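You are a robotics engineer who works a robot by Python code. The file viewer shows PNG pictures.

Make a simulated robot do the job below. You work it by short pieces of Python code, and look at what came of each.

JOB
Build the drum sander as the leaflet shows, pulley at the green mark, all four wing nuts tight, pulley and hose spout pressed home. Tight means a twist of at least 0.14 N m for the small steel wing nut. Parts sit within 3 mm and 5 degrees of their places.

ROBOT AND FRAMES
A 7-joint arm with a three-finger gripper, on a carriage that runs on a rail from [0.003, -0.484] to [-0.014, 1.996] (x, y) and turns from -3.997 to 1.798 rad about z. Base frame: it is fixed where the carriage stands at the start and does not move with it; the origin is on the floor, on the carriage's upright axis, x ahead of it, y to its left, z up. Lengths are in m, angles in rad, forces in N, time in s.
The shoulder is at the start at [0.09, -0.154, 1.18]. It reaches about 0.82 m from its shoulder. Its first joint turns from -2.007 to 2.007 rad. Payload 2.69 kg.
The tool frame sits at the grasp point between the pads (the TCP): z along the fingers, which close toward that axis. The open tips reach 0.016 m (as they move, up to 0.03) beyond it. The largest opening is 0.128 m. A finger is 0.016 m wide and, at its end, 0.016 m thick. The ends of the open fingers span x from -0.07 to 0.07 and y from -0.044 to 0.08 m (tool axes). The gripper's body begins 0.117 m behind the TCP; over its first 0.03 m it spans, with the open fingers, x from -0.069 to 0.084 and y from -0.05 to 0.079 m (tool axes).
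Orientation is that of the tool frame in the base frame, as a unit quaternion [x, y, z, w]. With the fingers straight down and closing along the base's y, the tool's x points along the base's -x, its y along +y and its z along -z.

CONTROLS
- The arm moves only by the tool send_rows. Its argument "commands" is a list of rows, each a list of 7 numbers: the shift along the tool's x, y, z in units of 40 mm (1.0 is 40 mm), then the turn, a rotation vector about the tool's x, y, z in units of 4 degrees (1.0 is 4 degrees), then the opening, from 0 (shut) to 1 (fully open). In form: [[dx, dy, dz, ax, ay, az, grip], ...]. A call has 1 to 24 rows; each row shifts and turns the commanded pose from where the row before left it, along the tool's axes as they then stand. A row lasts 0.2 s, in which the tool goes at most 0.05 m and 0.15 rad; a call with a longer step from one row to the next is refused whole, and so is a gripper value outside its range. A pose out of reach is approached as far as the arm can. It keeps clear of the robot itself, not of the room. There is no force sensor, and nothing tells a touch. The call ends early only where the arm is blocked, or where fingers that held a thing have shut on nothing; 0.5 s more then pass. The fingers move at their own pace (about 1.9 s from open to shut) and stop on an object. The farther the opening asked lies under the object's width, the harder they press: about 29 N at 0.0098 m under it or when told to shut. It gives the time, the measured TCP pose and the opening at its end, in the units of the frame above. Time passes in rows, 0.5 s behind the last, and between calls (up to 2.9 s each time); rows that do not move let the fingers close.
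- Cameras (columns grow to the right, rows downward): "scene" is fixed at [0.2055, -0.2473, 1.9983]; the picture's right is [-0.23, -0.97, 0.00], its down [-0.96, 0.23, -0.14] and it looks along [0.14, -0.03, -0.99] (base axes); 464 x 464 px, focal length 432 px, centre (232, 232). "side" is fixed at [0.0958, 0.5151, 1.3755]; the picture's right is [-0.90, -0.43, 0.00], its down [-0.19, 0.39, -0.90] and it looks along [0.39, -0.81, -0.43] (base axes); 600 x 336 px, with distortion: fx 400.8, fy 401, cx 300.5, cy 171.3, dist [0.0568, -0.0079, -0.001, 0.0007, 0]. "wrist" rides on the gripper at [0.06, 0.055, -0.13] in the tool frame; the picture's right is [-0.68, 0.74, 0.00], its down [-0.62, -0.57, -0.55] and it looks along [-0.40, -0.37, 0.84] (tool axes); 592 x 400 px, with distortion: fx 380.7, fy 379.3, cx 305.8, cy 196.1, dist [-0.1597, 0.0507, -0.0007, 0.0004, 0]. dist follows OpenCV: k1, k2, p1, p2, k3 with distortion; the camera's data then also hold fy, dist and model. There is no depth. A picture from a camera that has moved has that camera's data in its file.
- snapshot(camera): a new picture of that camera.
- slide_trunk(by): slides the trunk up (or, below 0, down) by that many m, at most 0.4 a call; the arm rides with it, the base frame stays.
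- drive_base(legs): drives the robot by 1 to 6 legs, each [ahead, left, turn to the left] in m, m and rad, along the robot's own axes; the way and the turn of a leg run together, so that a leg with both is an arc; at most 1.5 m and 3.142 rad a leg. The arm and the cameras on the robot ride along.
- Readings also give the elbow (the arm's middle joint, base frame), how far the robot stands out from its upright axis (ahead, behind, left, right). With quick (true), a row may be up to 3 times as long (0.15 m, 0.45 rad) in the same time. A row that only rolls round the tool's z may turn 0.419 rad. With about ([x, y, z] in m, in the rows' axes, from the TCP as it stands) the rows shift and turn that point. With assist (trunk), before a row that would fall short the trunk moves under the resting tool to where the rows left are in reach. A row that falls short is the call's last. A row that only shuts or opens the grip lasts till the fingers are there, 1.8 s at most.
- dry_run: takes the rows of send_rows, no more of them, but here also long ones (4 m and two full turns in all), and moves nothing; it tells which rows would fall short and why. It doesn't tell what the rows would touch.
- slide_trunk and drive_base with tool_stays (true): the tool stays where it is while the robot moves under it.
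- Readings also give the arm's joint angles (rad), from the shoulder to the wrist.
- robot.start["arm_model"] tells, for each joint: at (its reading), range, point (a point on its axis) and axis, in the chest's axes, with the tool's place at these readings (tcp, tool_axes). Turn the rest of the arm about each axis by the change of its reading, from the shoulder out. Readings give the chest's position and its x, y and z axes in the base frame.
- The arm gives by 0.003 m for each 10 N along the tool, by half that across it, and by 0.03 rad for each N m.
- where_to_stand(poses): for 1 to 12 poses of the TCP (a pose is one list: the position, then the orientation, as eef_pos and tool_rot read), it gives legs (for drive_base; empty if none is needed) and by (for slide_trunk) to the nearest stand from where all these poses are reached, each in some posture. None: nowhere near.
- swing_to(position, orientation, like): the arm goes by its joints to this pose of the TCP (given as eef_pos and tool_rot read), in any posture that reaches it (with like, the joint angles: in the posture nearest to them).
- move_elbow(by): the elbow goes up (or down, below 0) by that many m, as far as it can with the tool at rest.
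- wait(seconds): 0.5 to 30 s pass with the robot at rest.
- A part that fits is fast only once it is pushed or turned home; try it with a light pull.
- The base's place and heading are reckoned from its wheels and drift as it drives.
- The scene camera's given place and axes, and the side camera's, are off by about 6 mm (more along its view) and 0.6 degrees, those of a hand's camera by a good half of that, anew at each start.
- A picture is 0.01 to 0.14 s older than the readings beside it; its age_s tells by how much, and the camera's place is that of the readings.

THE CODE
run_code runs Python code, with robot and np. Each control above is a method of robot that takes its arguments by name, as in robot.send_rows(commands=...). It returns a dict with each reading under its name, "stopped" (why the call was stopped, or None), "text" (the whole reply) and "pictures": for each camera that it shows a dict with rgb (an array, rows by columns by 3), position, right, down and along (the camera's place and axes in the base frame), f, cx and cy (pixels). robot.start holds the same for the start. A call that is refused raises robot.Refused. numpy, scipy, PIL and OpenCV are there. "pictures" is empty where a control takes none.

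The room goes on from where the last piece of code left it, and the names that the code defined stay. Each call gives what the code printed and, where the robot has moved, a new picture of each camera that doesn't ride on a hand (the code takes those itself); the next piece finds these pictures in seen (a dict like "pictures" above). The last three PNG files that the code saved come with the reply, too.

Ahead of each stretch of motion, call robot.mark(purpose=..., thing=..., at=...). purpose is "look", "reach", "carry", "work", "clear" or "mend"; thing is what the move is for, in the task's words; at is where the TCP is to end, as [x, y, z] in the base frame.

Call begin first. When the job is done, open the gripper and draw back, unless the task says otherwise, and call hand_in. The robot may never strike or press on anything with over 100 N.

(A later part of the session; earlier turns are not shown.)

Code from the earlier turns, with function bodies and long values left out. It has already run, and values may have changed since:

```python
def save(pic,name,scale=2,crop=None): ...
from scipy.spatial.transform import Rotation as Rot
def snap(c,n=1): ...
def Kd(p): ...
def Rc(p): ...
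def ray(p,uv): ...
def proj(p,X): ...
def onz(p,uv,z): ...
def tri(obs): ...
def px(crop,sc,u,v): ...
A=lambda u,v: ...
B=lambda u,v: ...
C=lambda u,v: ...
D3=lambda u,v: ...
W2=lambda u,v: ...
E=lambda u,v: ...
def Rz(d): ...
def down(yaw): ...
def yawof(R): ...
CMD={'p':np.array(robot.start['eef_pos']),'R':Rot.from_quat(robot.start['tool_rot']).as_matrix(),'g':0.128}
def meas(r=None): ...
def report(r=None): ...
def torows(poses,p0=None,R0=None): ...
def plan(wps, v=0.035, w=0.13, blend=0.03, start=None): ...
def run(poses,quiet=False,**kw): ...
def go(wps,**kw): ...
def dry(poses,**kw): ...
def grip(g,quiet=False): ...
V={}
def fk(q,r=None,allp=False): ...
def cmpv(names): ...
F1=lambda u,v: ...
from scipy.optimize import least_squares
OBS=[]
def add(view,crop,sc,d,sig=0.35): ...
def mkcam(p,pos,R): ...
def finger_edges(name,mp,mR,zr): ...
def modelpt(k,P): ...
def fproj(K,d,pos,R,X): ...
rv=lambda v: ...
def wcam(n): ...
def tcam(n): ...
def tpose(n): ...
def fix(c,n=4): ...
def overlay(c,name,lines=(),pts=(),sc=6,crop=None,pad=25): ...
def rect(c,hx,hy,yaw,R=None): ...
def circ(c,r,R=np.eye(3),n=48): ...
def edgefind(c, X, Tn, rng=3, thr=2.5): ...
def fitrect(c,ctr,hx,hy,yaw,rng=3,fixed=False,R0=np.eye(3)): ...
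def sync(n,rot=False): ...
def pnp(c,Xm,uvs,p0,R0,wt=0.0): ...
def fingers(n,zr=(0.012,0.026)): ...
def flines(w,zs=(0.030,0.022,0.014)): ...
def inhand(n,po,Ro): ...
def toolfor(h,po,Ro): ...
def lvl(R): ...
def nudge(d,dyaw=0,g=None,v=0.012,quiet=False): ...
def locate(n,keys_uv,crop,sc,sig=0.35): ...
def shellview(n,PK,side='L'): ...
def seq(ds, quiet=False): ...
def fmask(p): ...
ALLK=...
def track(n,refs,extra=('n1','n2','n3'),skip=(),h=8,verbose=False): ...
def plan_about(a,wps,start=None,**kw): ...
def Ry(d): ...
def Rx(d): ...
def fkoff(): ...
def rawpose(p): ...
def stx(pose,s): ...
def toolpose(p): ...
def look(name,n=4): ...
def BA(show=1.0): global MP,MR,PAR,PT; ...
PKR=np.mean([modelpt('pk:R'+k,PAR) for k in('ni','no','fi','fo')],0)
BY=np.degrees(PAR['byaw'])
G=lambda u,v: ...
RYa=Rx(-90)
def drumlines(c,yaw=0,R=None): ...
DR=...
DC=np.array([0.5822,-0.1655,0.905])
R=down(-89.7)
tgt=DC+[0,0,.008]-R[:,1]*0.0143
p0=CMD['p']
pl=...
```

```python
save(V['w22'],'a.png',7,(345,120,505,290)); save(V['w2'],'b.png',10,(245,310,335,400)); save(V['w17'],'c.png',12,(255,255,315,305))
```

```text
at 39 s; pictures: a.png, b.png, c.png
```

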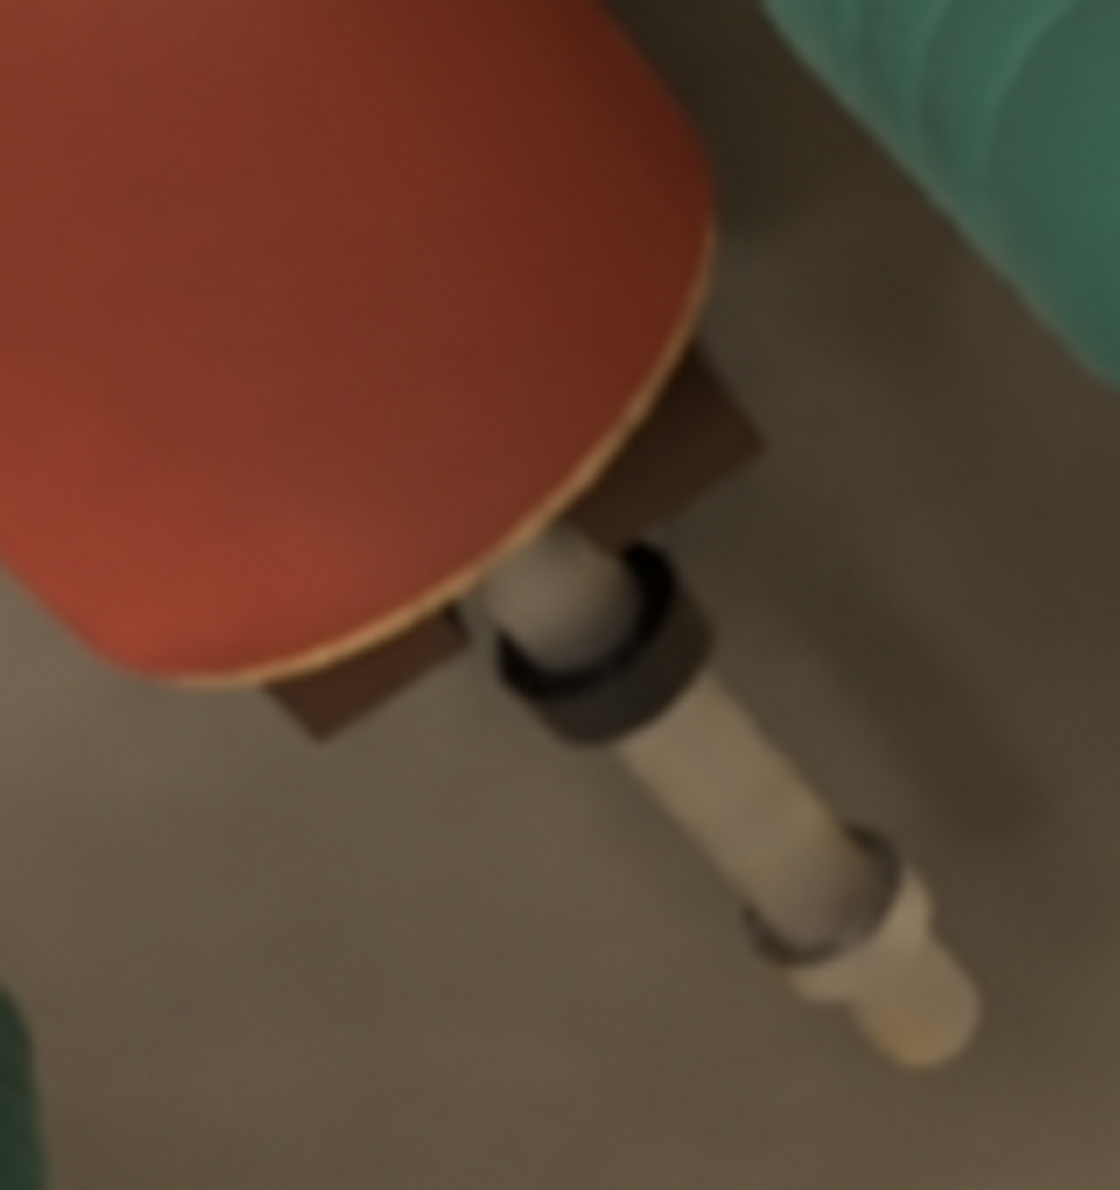

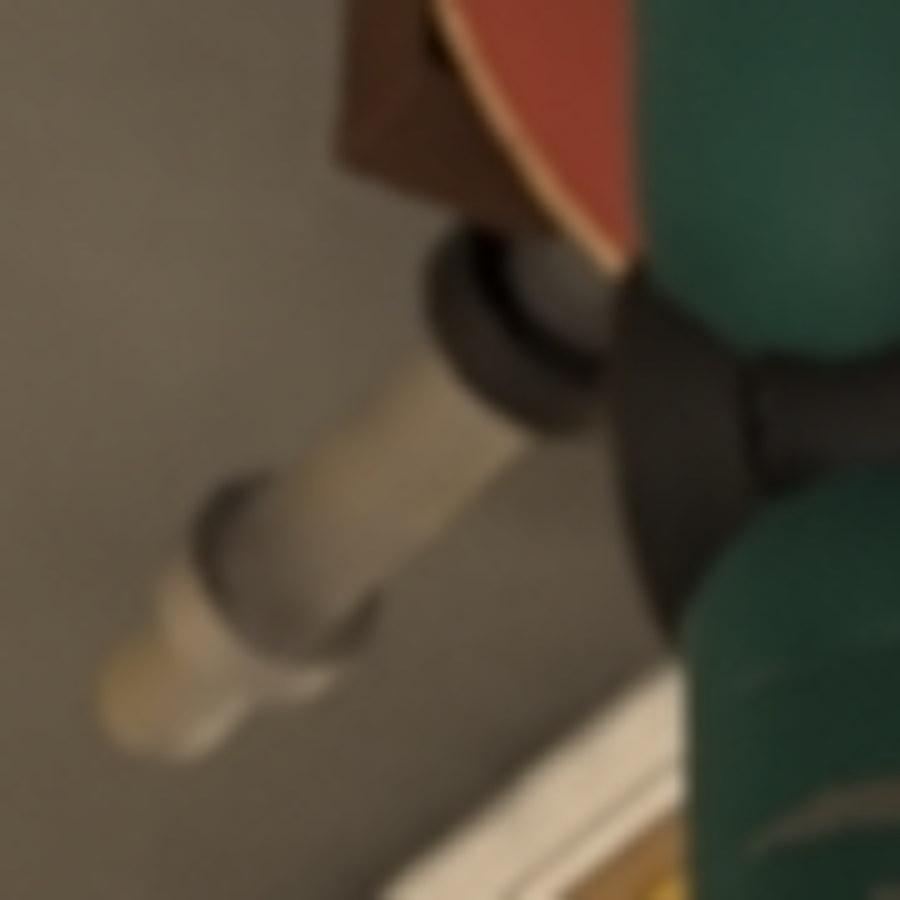

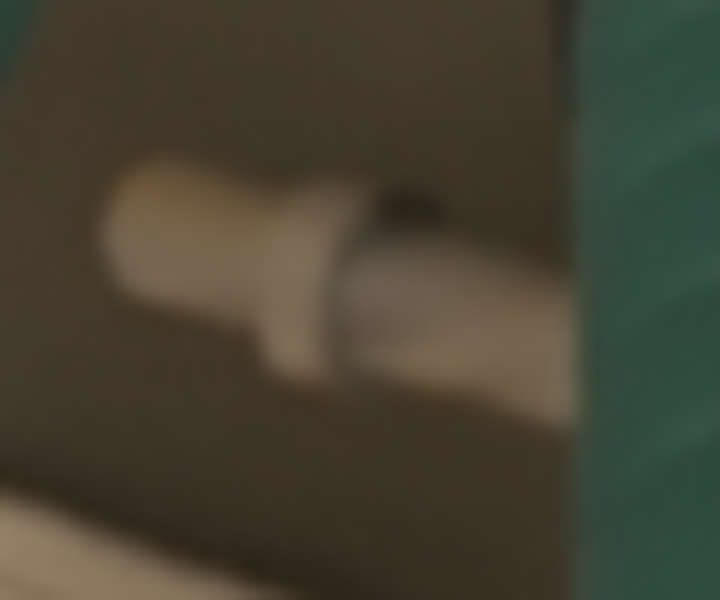

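```python
add('w22',(0,0),3,{'n1':(851,587),'n3':(143,323),'pl:Lf':(660,646),'pl:Ln':(391,870),'bk:Lfo':(608,818),'bk:Lfi':(717,893),'bk:Lno':(386,984),'sc:Lf':(773,786),'sc:Rf':(1174,1078),'pl:Rf':(1281,1118),'st:Lf':(589,1003),'st:Ln':(427,1104)},0.45)
locate('w22',{o[1]:tuple((o[2]+.5)*3-.5) for o in OBS if o[0]=='w22' and o[1]!='n1'},(0,0),3)
RO=[]
def addr(L,v,crop,sc,d):
    for k,us in d.items():
        for u in us: L.append((v,k,np.array(px(crop,sc,*u))))
addr(RO,'w22',(345,120),7,{'dR':[(225,690),(400,638),(560,517),(660,400),(713,280)],'cRo':[(590,746),(660,715),(713,640)],'cRi':[(499,660),(640,540),(560,700)],'sRi':[(800,967),(872,925),(893,860),(745,920)],'sRo':[(820,1001),(933,910)],'eR':[(920,1068),(965,1042),(979,1000),(880,1055)],'Sh':[(680,826),(780,760)],'St':[(858,1022),(950,950)]})
addr(RO,'w22',(0,0),3,{'dL':[(603,183),(690,85),(765,10)],'Dr':[(700,277),(900,466),(1040,602),(1100,122),(1250,303)]})
addr(RO,'w2',(245,310),10,{'cRo':[(424,290),(470,390),(560,436)],'sRi':[(190,545),(230,630),(310,665),(381,610)],'eR':[(96,700),(125,748),(180,763)],'dR':[(470,90),(560,228)]})
addr(RO,'w2',(270,35),5,{'cLo':[(1123,360),(1190,415),(1268,473)],'cLi':[(1082,408),(1140,465),(1220,524)],'eL':[(1425,66),(1478,92),(1516,135)],'Sh':[(1300,222),(1010,572),(1050,660)]})
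addr(RO,'w1',(385,20),6,{'cLo':[(888,309),(940,350),(982,399)],'cLi':[(848,347),(893,380),(941,438)],'eL':[(1135,128),(1163,143),(1181,176)],'dL':[(538,400),(700,545),(856,728)],'Dr':[(400,518),(250,668),(760,828)]})
addr(RO,'w17',(255,255),12,{'eR':[(102,230),(160,160),(135,297)],'sRo':[(258,300),(285,382)],'sRi':[(328,300),(400,183)],'Sh':[(500,255),(480,400)],'St':[(230,180),(200,318)]})
addr(RO,'w17',(249,253),4,{'dL':[(1141,185),(1120,310),(420,112),(395,190)],'Dr':[(1050,162),(500,385),(690,447)]})
def rayline(c,uv,p,d):
    o,v=ray(c,tuple(uv)); n=np.cross(v,d); return abs((o-p)@n)/np.linalg.norm(n)
def curvedist(c,X,uv):
    U=fproj(*Kd(c),c['position'],Rc(c),X); a=U[:-1];b=U[1:]-a; t=np.clip(((uv-a)*b).sum(1)/(b*b).sum(1),0,1); return np.linalg.norm(a+t[:,None]*b-uv,axis=1).min()
names='x y z yaw R hl co ci cr eL si so sr eR rs rt'.split()
def dres(x):
    P=dict(zip(names,x));R=rv([0,0,P['yaw']]);c=x[:3];r=[]
    rings={'dR':(-P['hl'],P['R']-.0005),'dL':(P['hl'],P['R']-.0005),'cRo':(-P['co'],P['cr']),'cRi':(-P['ci'],P['cr']),'cLo':(P['co'],P['cr']),'cLi':(P['ci'],P['cr']),'eL':(P['eL'],P['rs']),'sRi':(-P['si'],P['sr']),'sRo':(-P['so'],P['sr']),'eR':(-P['eR'],P['rt'])}
    for v,k,uv in RO:
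        cam=wcam(v)
        if k in rings: r.append(curvedist(cam,circ(c+R[:,1]*rings[k][0],rings[k][1],R@RYa,96),uv))
        else: r.append((rayline(cam,uv,c,R[:,1])-P[{'Sh':'rs','St':'rt','Dr':'R'}[k]])*1600)
    return r
so=least_squares(dres,[.5822,-.1655,.905,.005,.035,.063,.107,.099,.01,.145,.148,.153,.009,.17,.006,.006],x_scale=.001,loss='soft_l1',f_scale=.5)
print(dict(zip(names,(1000*so.x).round(1).tolist())),np.abs(so.fun).round(1))
```

```text
locate [ 0.1  0.1 -0.  -1.  -0.5  0.2] [ 0.2 -0.1 -0.2 -0.3  0.3  0.  -0.2  0.1 -0.6 -0.2  0.3  0.1  0.5 -0.1  0.2  0.1 -0.2  0.1 -0.1  0.1  0.1  0.2]
{'x': 582.4, 'y': -165.0, 'z': 902.7, 'yaw': 5.4, 'R': 34.8, 'hl': 64.4, 'co': 107.0, 'ci': 100.4, 'cr': 9.7, 'eL': 146.1, 'si': 147.4, 'so': 154.6, 'sr': 8.8, 'eR': 172.4, 'rs': 5.6, 'rt': 6.1} [  0.4   0.6   0.1   0.1   0.1   0.3   0.2   0.1   0.1   0.4   0.4   0.3   0.6   0.7   0.2   0.1   0.4   0.1   0.1   0.    0.4   1.1   0.    0.4   1.    2.5
   0.7   0.3   0.6   0.2   0.3   0.8   0.7   0.    0.3   0.3   0.5   0.    0.3   0.    0.2   0.2   0.2   0.1   0.1   0.2   0.4   0.6   0.6   0.3   0.1   0.2
   0.4   0.1   1.6   3.4   0.6   0.2   0.3   0.3   0.1   0.9   0.1   0.7   0.2   0.8   0.    0.    0.3   1.4   0.    0.2   0.9   0.    0.1   0.2   0.3   0.
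   1.    0.5   0.1   0.8   0.2   0.1   0.1 180.5 182.9   0.2   0.5   1.2]
at 39 s; pictures: none, as the robot has not moved
```

```python
DR=[(.146,.006),(.107,.01),(.100,.01),(.0645,.035),(-.0645,.035),(-.100,.01),(-.107,.01),(-.1478,.009),(-.1542,.009),(-.172,.006)]
DC=so.x[:3].copy()
sync('w22',True); R=down(-89.7); tgt=DC+[0,0,.009]-R[:,1]*0.0143
robot.mark(purpose='reach',thing='sanding drum',at=list(tgt))
pl=plan([((tgt[0],tgt[1],0.95),R,None),(tgt,R,None)],v=0.025); run(pl+[(tgt,R,0.116),(tgt,R,0.085)])
look('w23'); track('w23',['w22'],extra=('n3',),skip=('pk',)); overlay(wcam('w23'),'a.png',drumlines(DC,0.3),[modelpt(k,PAR) for k in ALLK],sc=2,crop=(0,0,592,400))
```

```text
t 41.3 p [ 0.5684 -0.1624  0.9117] yaw -89.68 err mm [0.3 2.7 0. ] rot err mrad [ 1.4 -1.4  0.4] w 0.094 q [0.145, -0.372, 0.764, 1.909, -0.134, 0.541, 1.646] chest z 1.1997 stopped None
track w23 4 pts, corr [ 0.4  0.2 -1.1  0.3 -0.2 -0.1] med px 0.10 tcp [ 0.5682 -0.1622  0.9108] rot [ 1.9 -1.5] yaw -89.56
at 41 s; pictures: scene, side, a.png
```

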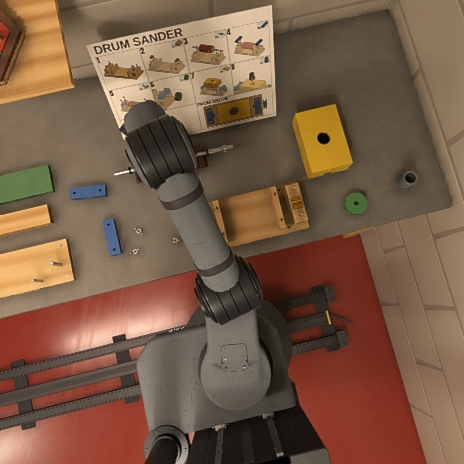

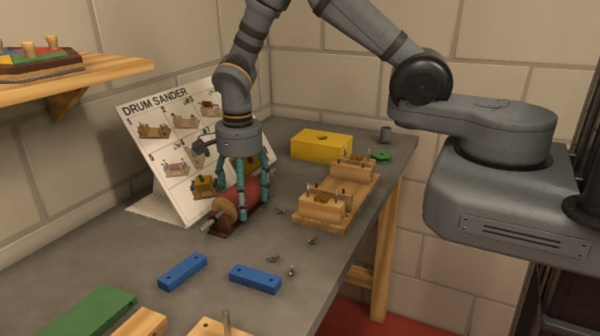

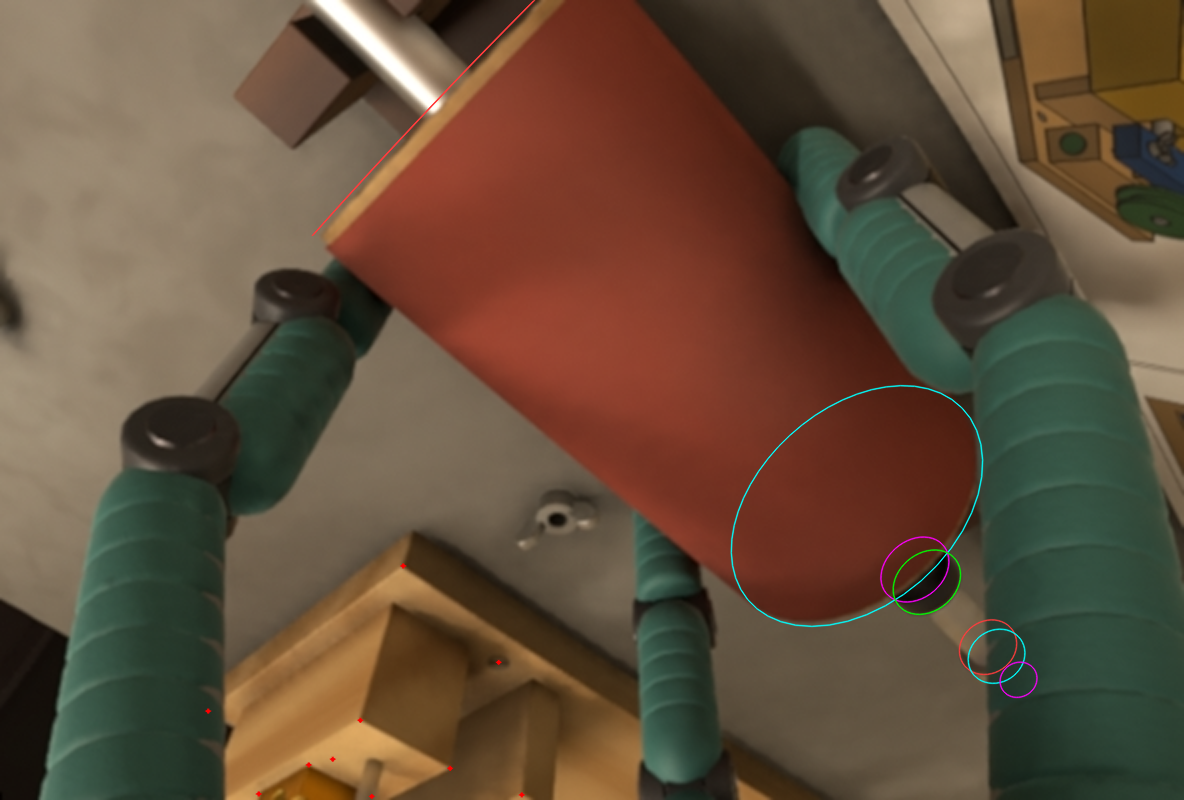

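```python
DR[3]=(.0635,.0345);DR[4]=(-.0635,.0345)
sync('w23',True); H=inhand('w23',DC+[0,-0.0003,0],Rz(0.3))
BC=np.array([PAR['bx'],PAR['by'],PAR['zb']+.010])
tg,R=toolfor(H,BC,Rz(BY))
robot.mark(purpose='carry',thing='sanding drum',at=list(tg))
p0=CMD['p']
pl=plan([((p0[0],p0[1],1.028),None,None),((tg[0],tg[1],1.028),R,None),(tg+[0,0,.014],R,None)],v=0.03,blend=0.03); dry(pl); run(pl)
def drumview(n):
    tp,tR=tpose(n); po=tp+tR@H[0]; Ro=tR@H[1]; print('drum-target mm',(1000*(po-BC)).round(1),'rot',Rot.from_matrix(Ro).as_euler('ZYX',degrees=True))
    overlay(wcam(n),'a.png',drumlines(po,R=Ro),[modelpt(k,PAR) for k in ALLK],sc=3,crop=(0,0,592,400))
look('w24'); drumview('w24')
```

```text
every row is in reach
t 45.1 p [ 0.3793 -0.337   0.9542] yaw -89.68 err mm [ 1.5 -3.7  0.8] rot err mrad [ 0.9  1.5 -2.5] w 0.094 q [0.93, -0.97, 0.374, 2.546, -0.052, 0.257, 1.529] chest z 1.1995 stopped None
drum-target mm [ 1.  -3.8 15.3] rot [0.1433 0.0906 0.0187]
at 45 s; pictures: scene, side, a.png
```

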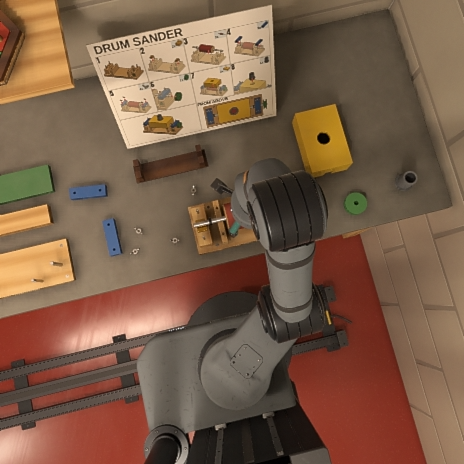

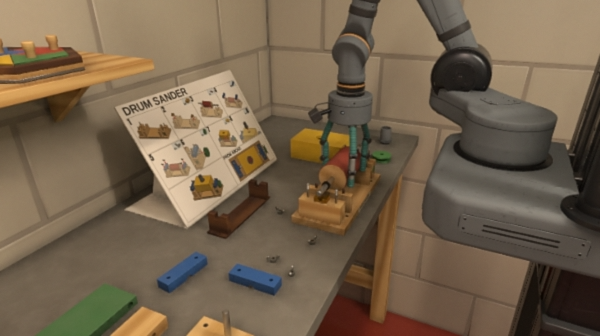

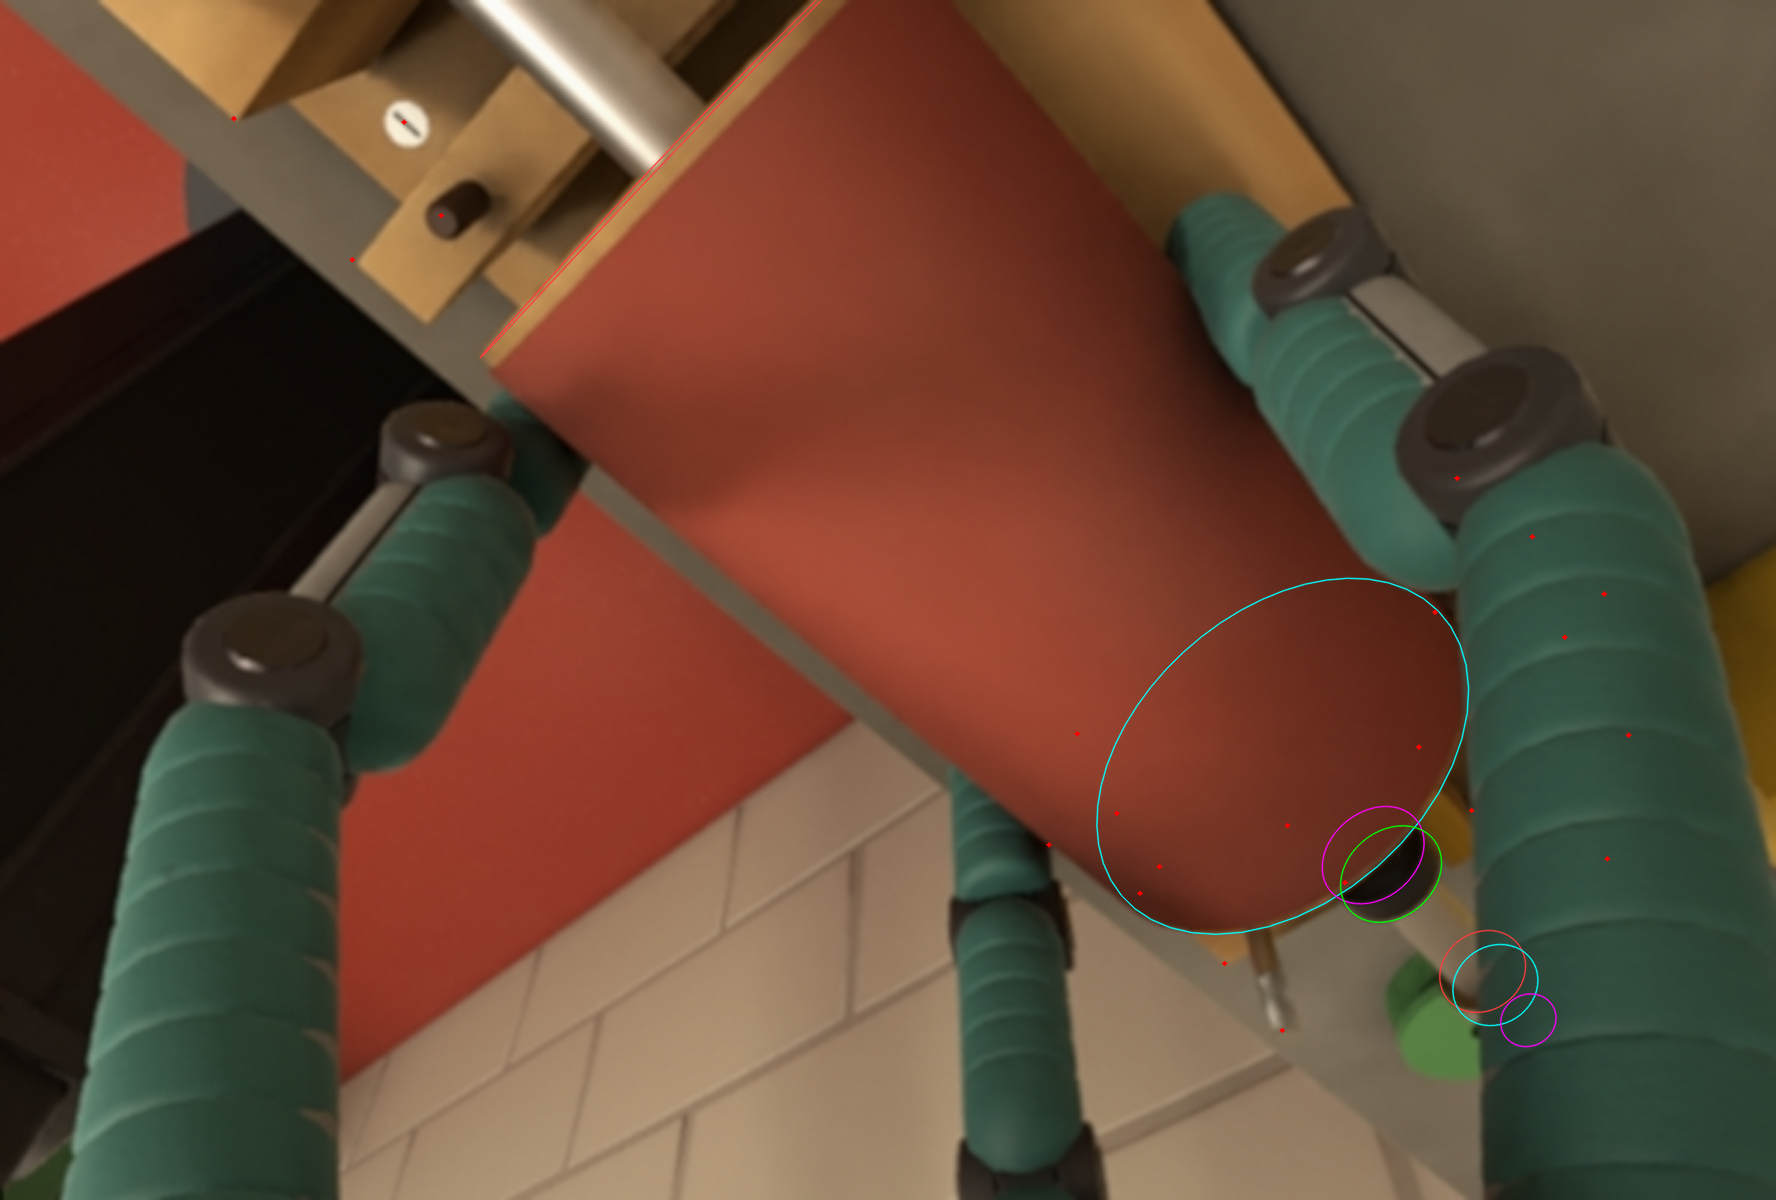

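```python
locate('w24',{'bk:Lni':(238,121),'sc:Ln':(407,123),'dt:Ln':(445,220),'wl:Lno':(356,264),'st:Rn':(1279,1021)},(0,0),3)
tp,tR=tpose('w24'); d=BC-(tp+tR@H[0]); print(d)
sync('w24',True); tg,R=toolfor(H,BC,Rz(BY))
go([(tg+[0,0,.008],R,None),(tg+[0,0,0.0002],R,None)],v=0.006)
look('w25'); track('w25',['w24'],extra=(),skip=('pk','bk:R','dt:R','sc:R','pl','wl:R','sc:Lf','wl:Lf','dt:Lf')); drumview('w25')
cd=fix('side'); tp,tR=tpose('w25'); save(cd,'b.png',9,(290,140,390,240))
```

```text
locate [ 0.5  0.6  1.5 -2.5  0.4 -1.3] [ 0.1  0.4 -0.3  0.4 -0.1 -0.6  0.  -0.8  0.3  1.1]
[-0.0015  0.0033 -0.0167]
t 46.8 p [ 0.3769 -0.3309  0.94  ] yaw -89.51 err mm [-0.9  2.4  0.4] rot err mrad [-3.3 -5.6  0.3] w 0.094 q [1.065, -1.173, 0.459, 2.48, -0.056, 0.225, 1.611] chest z 1.199 stopped None
track w25 3 pts, corr [ 0.5  0.6  0.4  0.4  0.  -0.5] med px 0.14 tcp [ 0.3781 -0.3312  0.9406] rot [ 0.1 -8.2] yaw -89.51
drum-target mm [0.3 2.1 1.3] rot [ 0.3555 -0.381  -0.1041]
at 47 s; pictures: scene, side, a.png, b.png
```

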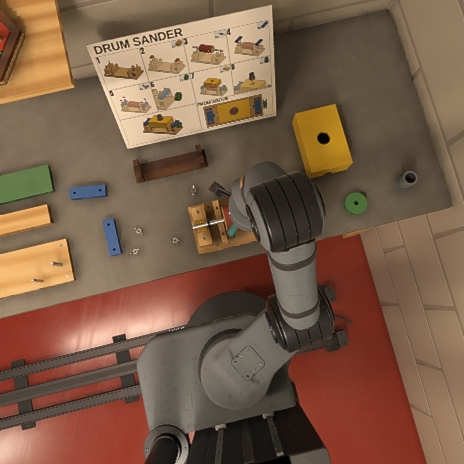

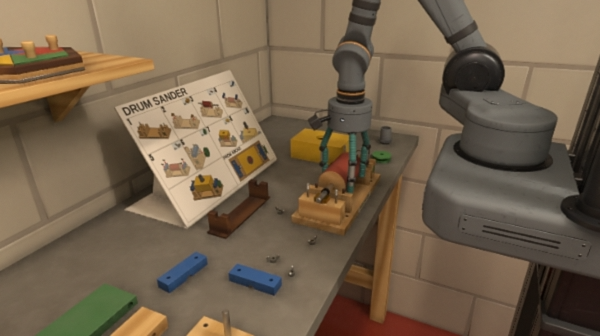

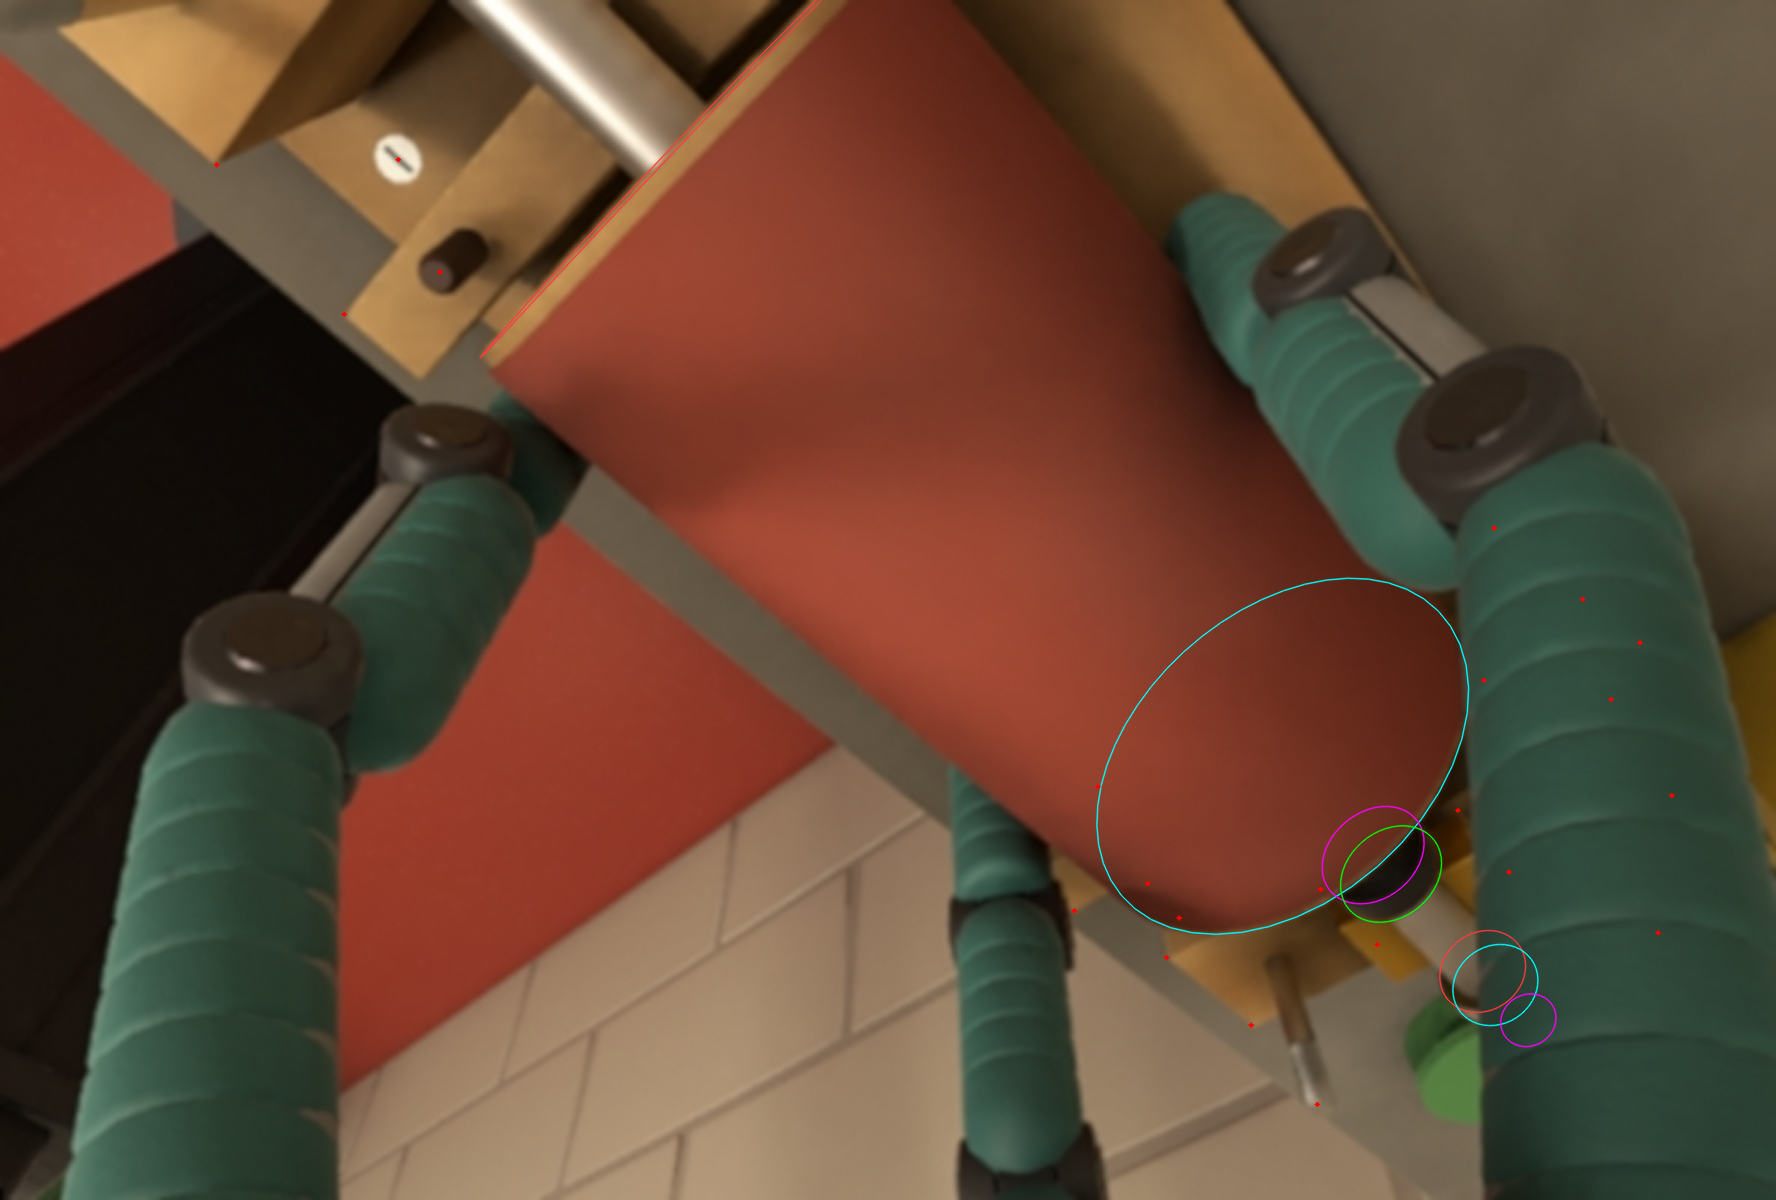

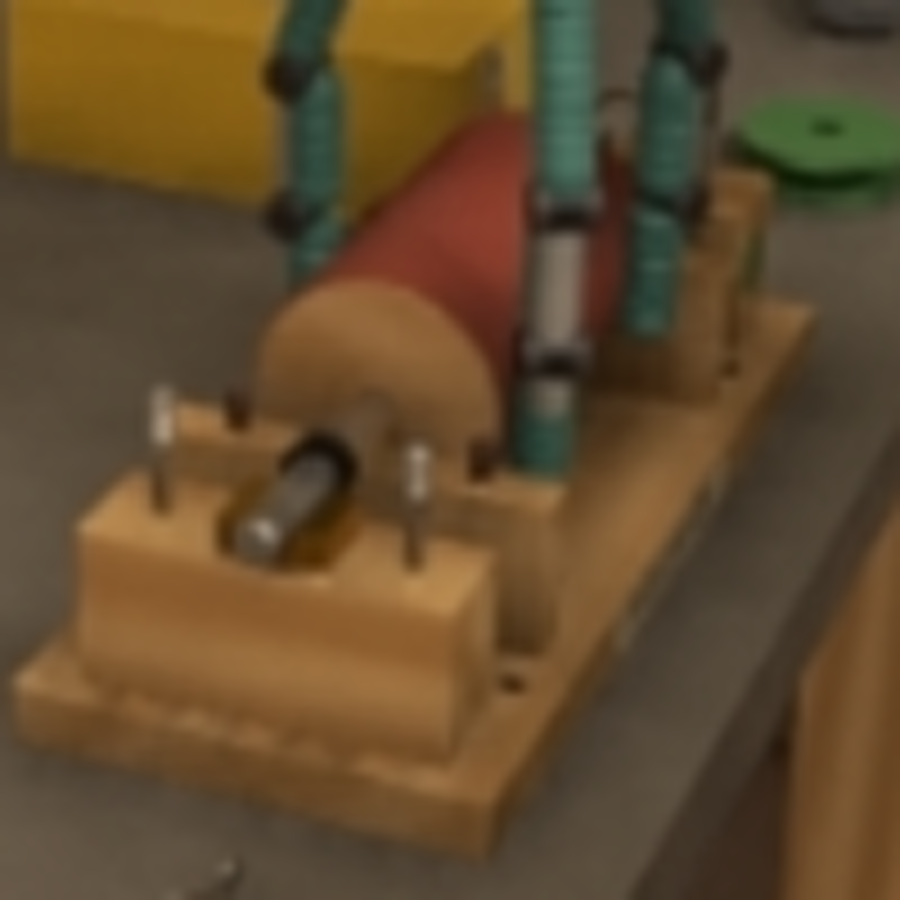

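```python
seq([(0,-1.2,0),(0,-0.4,-0.6),(0,0,-0.7)])
SK=('pk','bk:R','dt:R','sc:R','pl','wl:R','sc:Lf','wl:Lf','dt:Lf')
look('w26'); track('w26',['w25'],extra=(),skip=SK)
tp,tR=tpose('w26'); po=tp+tR@H[0]; print((1000*(po-BC)).round(1))
```

```text
t 47.5 p [ 0.3779 -0.3321  0.9386] yaw -89.51 err mm [0.1 2.8 0.3] rot err mrad [-1.9 -7.   0.3] w 0.094 q [1.147, -1.267, 0.482, 2.429, -0.066, 0.257, 1.62] chest z 1.2007 stopped None
track w26 5 pts, corr [ 0.1 -0.4  0.4 -0.2  0.1  0.4] med px 0.07 tcp [ 0.3782 -0.333   0.9401] rot [ 0.  -8.9] yaw -89.54
[0.5 0.2 0.8]
at 48 s; pictures: scene, side
```

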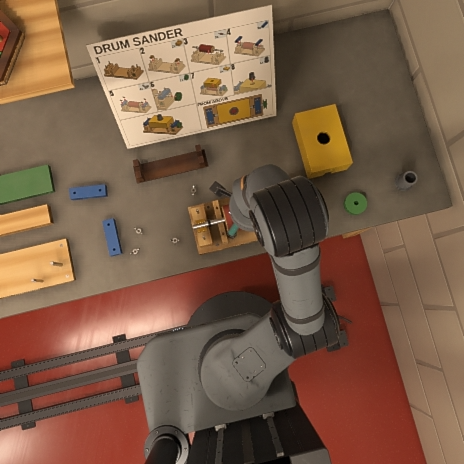

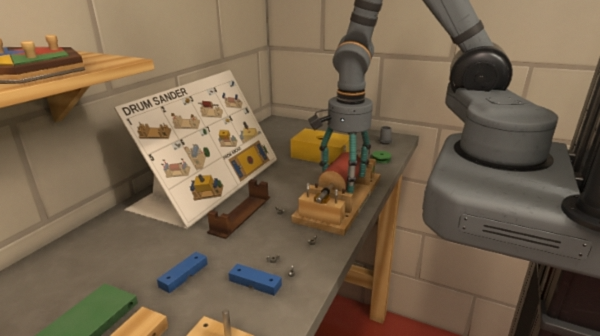

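```python
print(PT['cA1'],PT['cA2'],PT['cB1'],PT['cB2'])
robot.mark(purpose='clear',thing='sanding drum',at=list(CMD['p']+[0,0,.07]))
grip(0.106,True)
look('w27'); track('w27',['w25'],extra=(),skip=SK); overlay(wcam('w27'),'b.png',drumlines(BC,BY),sc=2,crop=(0,0,592,400))
sync('w27'); 
CA=(PT['cA1']+PT['cA2'])/2; ya=np.degrees(np.arctan2(*(PT['cA1']-PT['cA2'])[1::-1]))-180
R=down(ya); tgt=np.array([CA[0],CA[1],0.8985])-R[:,1]*0.0077
robot.mark(purpose='reach',thing='first bearing cap',at=list(tgt))
p0=CMD['p']
pl=plan([((p0[0],p0[1],1.035),None,None),((tgt[0],tgt[1],0.995),R,0.058),((tgt[0],tgt[1],0.93),R,None)],blend=0.028); dry(pl); run(pl)
p=look('w28'); c=wcam('w28')
x=fitrect(c,CA,.048,.015,ya,rng=5)
def caplines(po,Ro,hx=.048,hy=.015,th=.019): return [rect(po,hx,hy,0,Ro),rect(po-Ro[:,2]*th,hx,hy,0,Ro),circ(po+Ro[:,0]*.034,.0035,Ro),circ(po-Ro[:,0]*.034,.0035,Ro)]
overlay(c,'a.png',caplines(np.array([x[0],x[1],CA[2]]),Rz(x[2]),x[3],x[4]),sc=6)
```

```text
[0.5643 0.0997 0.8782] [0.5559 0.0318 0.8781] [0.4587 0.0277 0.8783] [0.3908 0.0263 0.8783]
track w27 4 pts, corr [ 0.1  0.3  0.4 -0.   0.  -0.2] med px 0.12 tcp [ 0.3776 -0.3331  0.9366] rot [ 2.  -1.9] yaw -89.57
every row is in reach
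t 52.6 p [0.5516 0.0681 0.9321] yaw -96.81 err mm [-0.9  1.4  2.1] rot err mrad [-1.7 -4.1  4.1] w 0.058 q [0.185, -0.944, 0.976, 1.278, -0.283, 1.037, 2.171] chest z 1.1985 stopped None
rect [  0.5585   0.065  -97.1808   0.048    0.0148] n 62 med mm 0.06
a.png crop (207, 4, 420, 223) sc 5
at 53 s; pictures: scene, side, b.png, a.png
```

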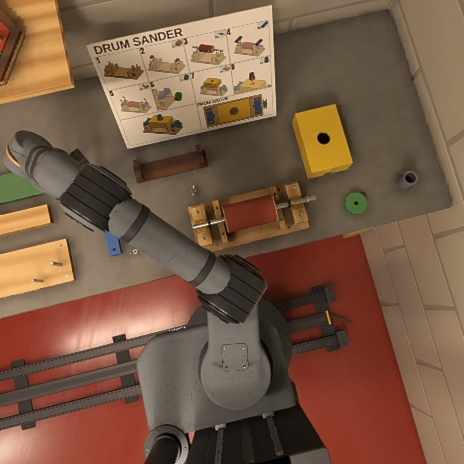

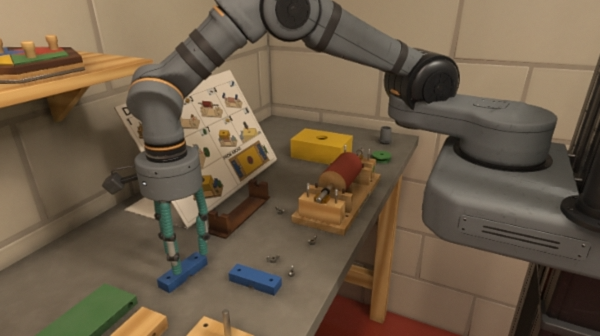

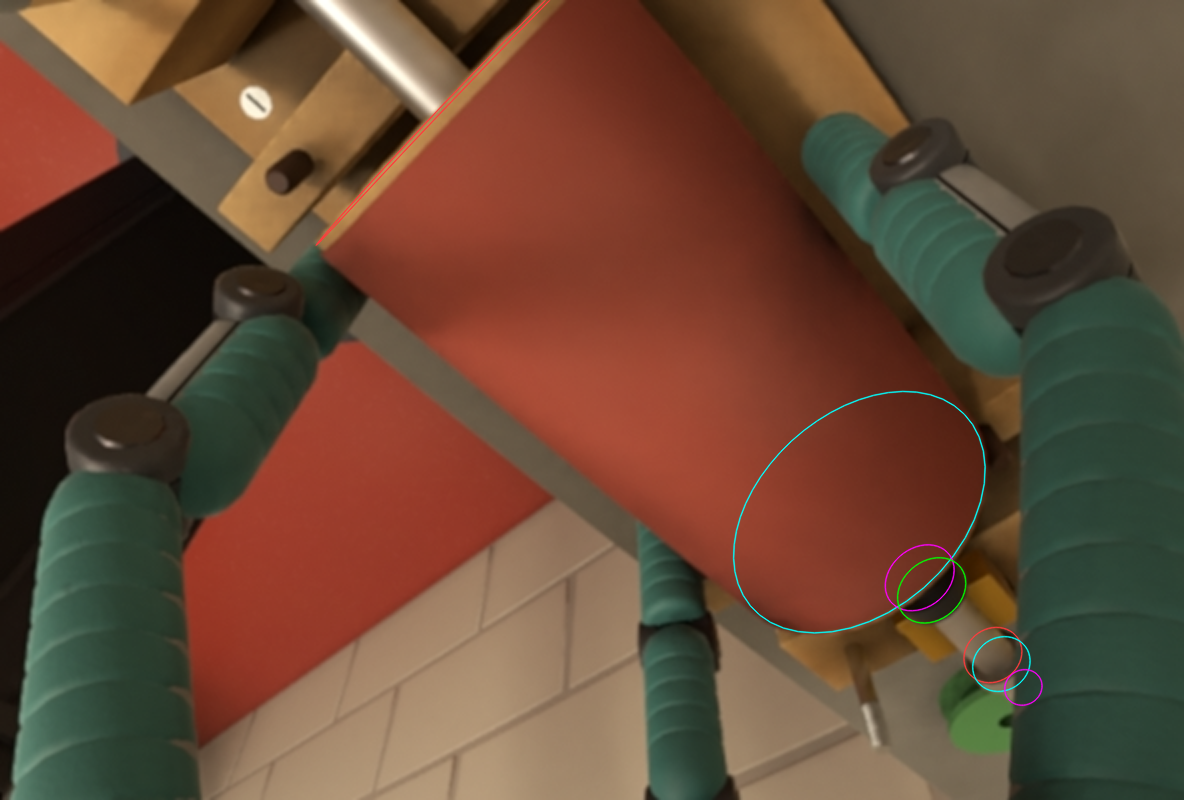

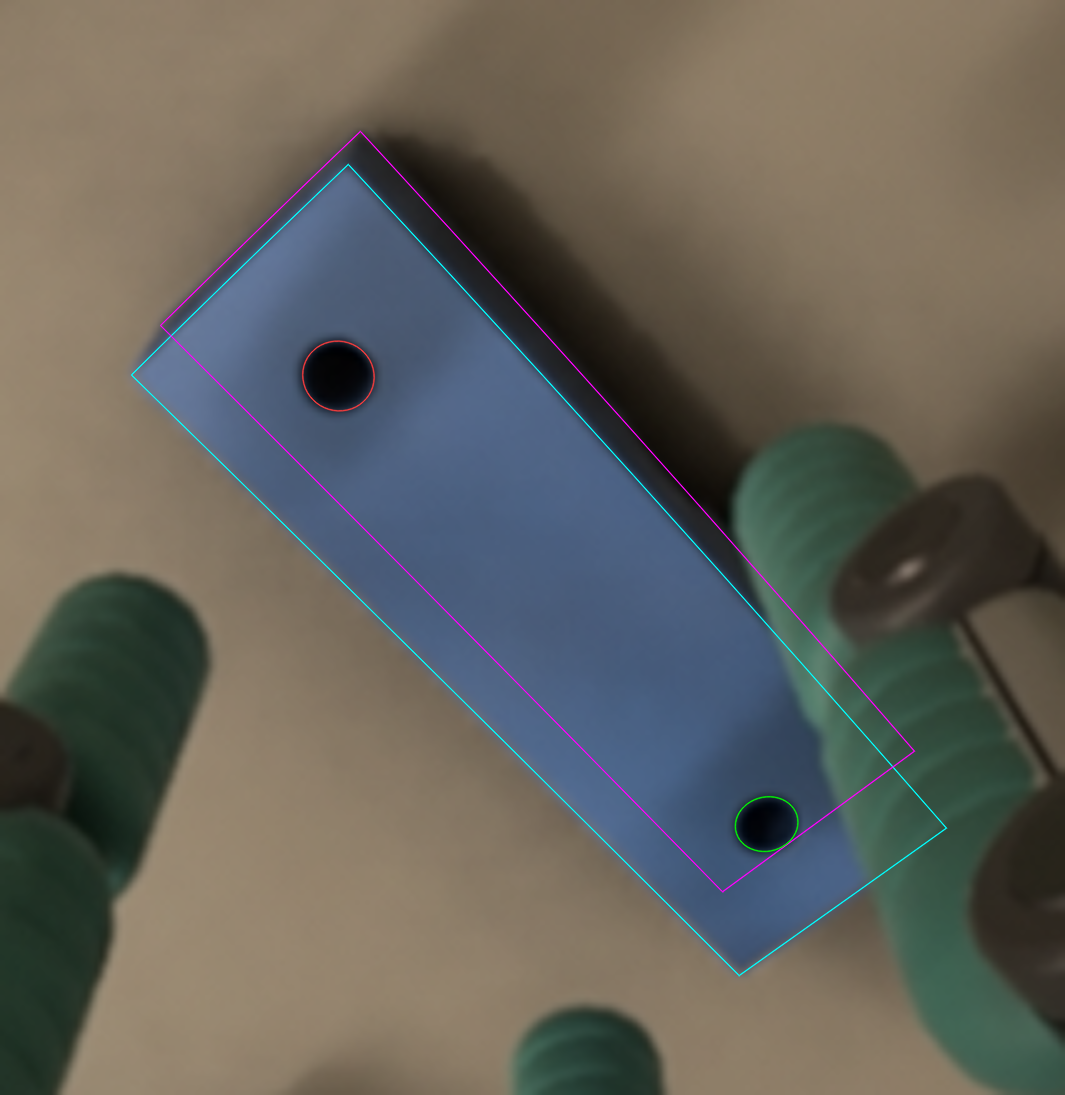

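```python
sync('w28',True); CA=np.array([x[0],x[1],CA[2]]); R=down(x[2]); tgt=np.array([CA[0],CA[1],0.8980])-R[:,1]*0.0077
robot.mark(purpose='reach',thing='first bearing cap',at=list(tgt))
pl=plan([((tgt[0],tgt[1],0.918),R,None),(tgt,R,None)],v=0.02); run(pl+[(tgt,R,0.058),(tgt,R,0.036)])
p=look('w29'); c=wcam('w29')
x=fitrect(c,CA,.048,.015,x[2],rng=5); print(tpose('w29')[0])
overlay(c,'a.png',caplines(np.array([x[0],x[1],CA[2]]),Rz(x[2]),x[3],x[4]),sc=6)
```

```text
t 54.6 p [0.5515 0.0669 0.8975] yaw -97.29 err mm [ 0.6  1.  -0.5] rot err mrad [ 1.7  4.1 -2. ] w 0.0449 q [0.188, -0.946, 1.052, 1.271, -0.25, 0.96, 2.194] chest z 1.1985 stopped None
rect [  0.5573   0.0651 -97.1312   0.0479   0.0149] n 52 med mm 0.05
[0.5503 0.0665 0.8973]
a.png crop (192, 17, 434, 259) sc 4
at 55 s; pictures: scene, side, a.png
```

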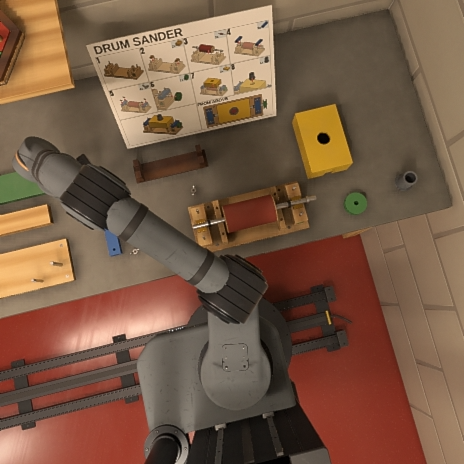

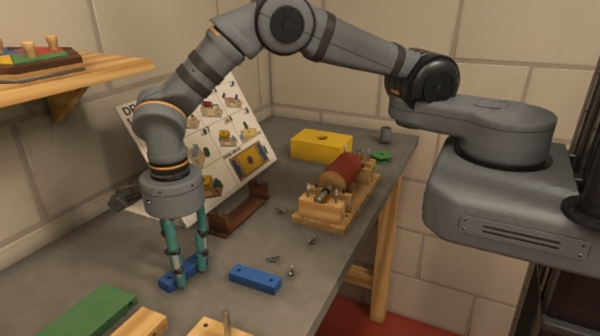

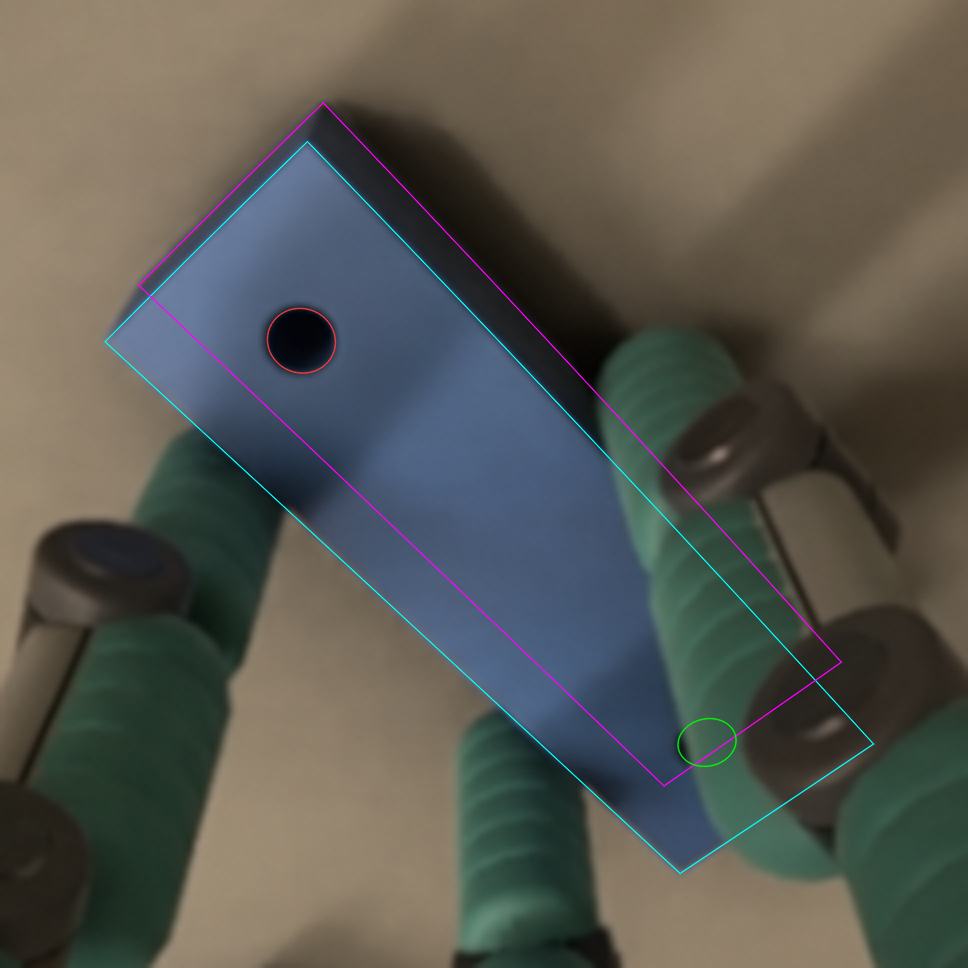

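```python
def fitcirc(c,ctr,r,R=np.eye(3),rng=2.5,fixr=False,arc=(0,360),n=36,quiet=False):
    c=dict(c); ctr=np.array(ctr,float); r0=r
    for it in range(3):
        E=[]
        for a in np.radians(np.linspace(*arc,n,endpoint=False)):
            u=edgefind(c,ctr+R@[r*np.cos(a),r*np.sin(a),0],R@[-np.sin(a),np.cos(a),0],rng if it==0 else min(rng,2))
            if u is not None:
                o,v=ray(c,tuple(u)); E.append(R.T@(o+v*((ctr-o)@R[:,2])/(v@R[:,2])-ctr))
        E=np.array(E)[:,:2]
        so=least_squares(lambda x:np.r_[np.linalg.norm(E-x[:2],axis=1)-x[2],(x[2]-r0)*(30 if fixr else .01)],[0,0,r],loss='cauchy',f_scale=.00015,x_scale=.001)
        ctr=ctr+R@[*so.x[:2],0]; r=so.x[2]
    if not quiet: print('circ',ctr,'r %.2f'%(1000*r),len(E),'med %.2f'%(1000*np.median(np.abs(so.fun))))
    return ctr,r
c=wcam('w28'); h1=fitcirc(c,CA+Rz(-97.18)[:,0]*.034,.0035)[0]; h2=fitcirc(c,CA-Rz(-97.18)[:,0]*.034,.0035)[0]; print(np.linalg.norm(h1-h2))
h3=fitcirc(wcam('w29'),np.array([x[0],x[1],CA[2]])-Rz(x[2])[:,0]*.034,.0035)[0]
sync('w29',True); H=inhand('w29',h3+Rz(x[2])[:,0]*.034,Rz(x[2])); print(H[0])
ZST=PAR['zst']
tg,R=toolfor(H,[PKR[0],PKR[1],ZST+.020+.009],Rz(BY))
robot.mark(purpose='carry',thing='first bearing cap',at=list(tg-[0,0,.032]))
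p0=CMD['p']
pl=plan([((p0[0],p0[1],0.97),None,None),((0.47,-0.22,1.04),down(-40),None),((tg[0],tg[1],1.04),R,None),(tg,R,None)],blend=0.03); dry(pl); run(pl)
def capview(n,PK,side):
    c=wcam(n); tp,tR=tpose(n); po=tp+tR@H[0]; Ro=tR@H[1]
    print('cap top',po,'rot',Rot.from_matrix(Ro).as_euler('ZYX',degrees=True).round(2))
    for sg,k in((-1,'n'),(1,'f')): print(' hole bottom - stud top',k,(1000*(po+Ro@[sg*.034,0,-.020]-modelpt(f'st:{side}{k}',PAR))).round(1))
    overlay(c,'a.png',caplines(po,Ro,th=.02),[modelpt(k,PAR) for k in ALLK if k[3]==side],sc=4,crop=(150,0,520,290))
look('w30'); capview('w30',PKR,'R')
```

```text
circ [0.5542 0.0311 0.8781] r 3.41 36 med 0.01
circ [0.5627 0.0988 0.8781] r 3.52 36 med 0.05
0.06823724997233684
circ [0.5615 0.099  0.8781] r 3.59 36 med 0.04
[-0.0004  0.0072  0.0191]
every row is in reach
t 59.5 p [ 0.39   -0.468   1.0001] yaw -0.11 err mm [-2.3  0.7 -4. ] rot err mrad [ 4.2 -1.7 -6.5] w 0.0449 q [1.374, -1.068, 0.412, 2.107, -0.185, 0.723, -0.496] chest z 1.2007 stopped None
cap top [ 0.3902 -0.4613  0.9813] rot [ 0.03 -0.08  0.29]
 hole bottom - stud top n [-2.5  0.6  5.3]
 hole bottom - stud top f [-2.4  0.3  5.4]
at 59 s; pictures: scene, side, a.png
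```

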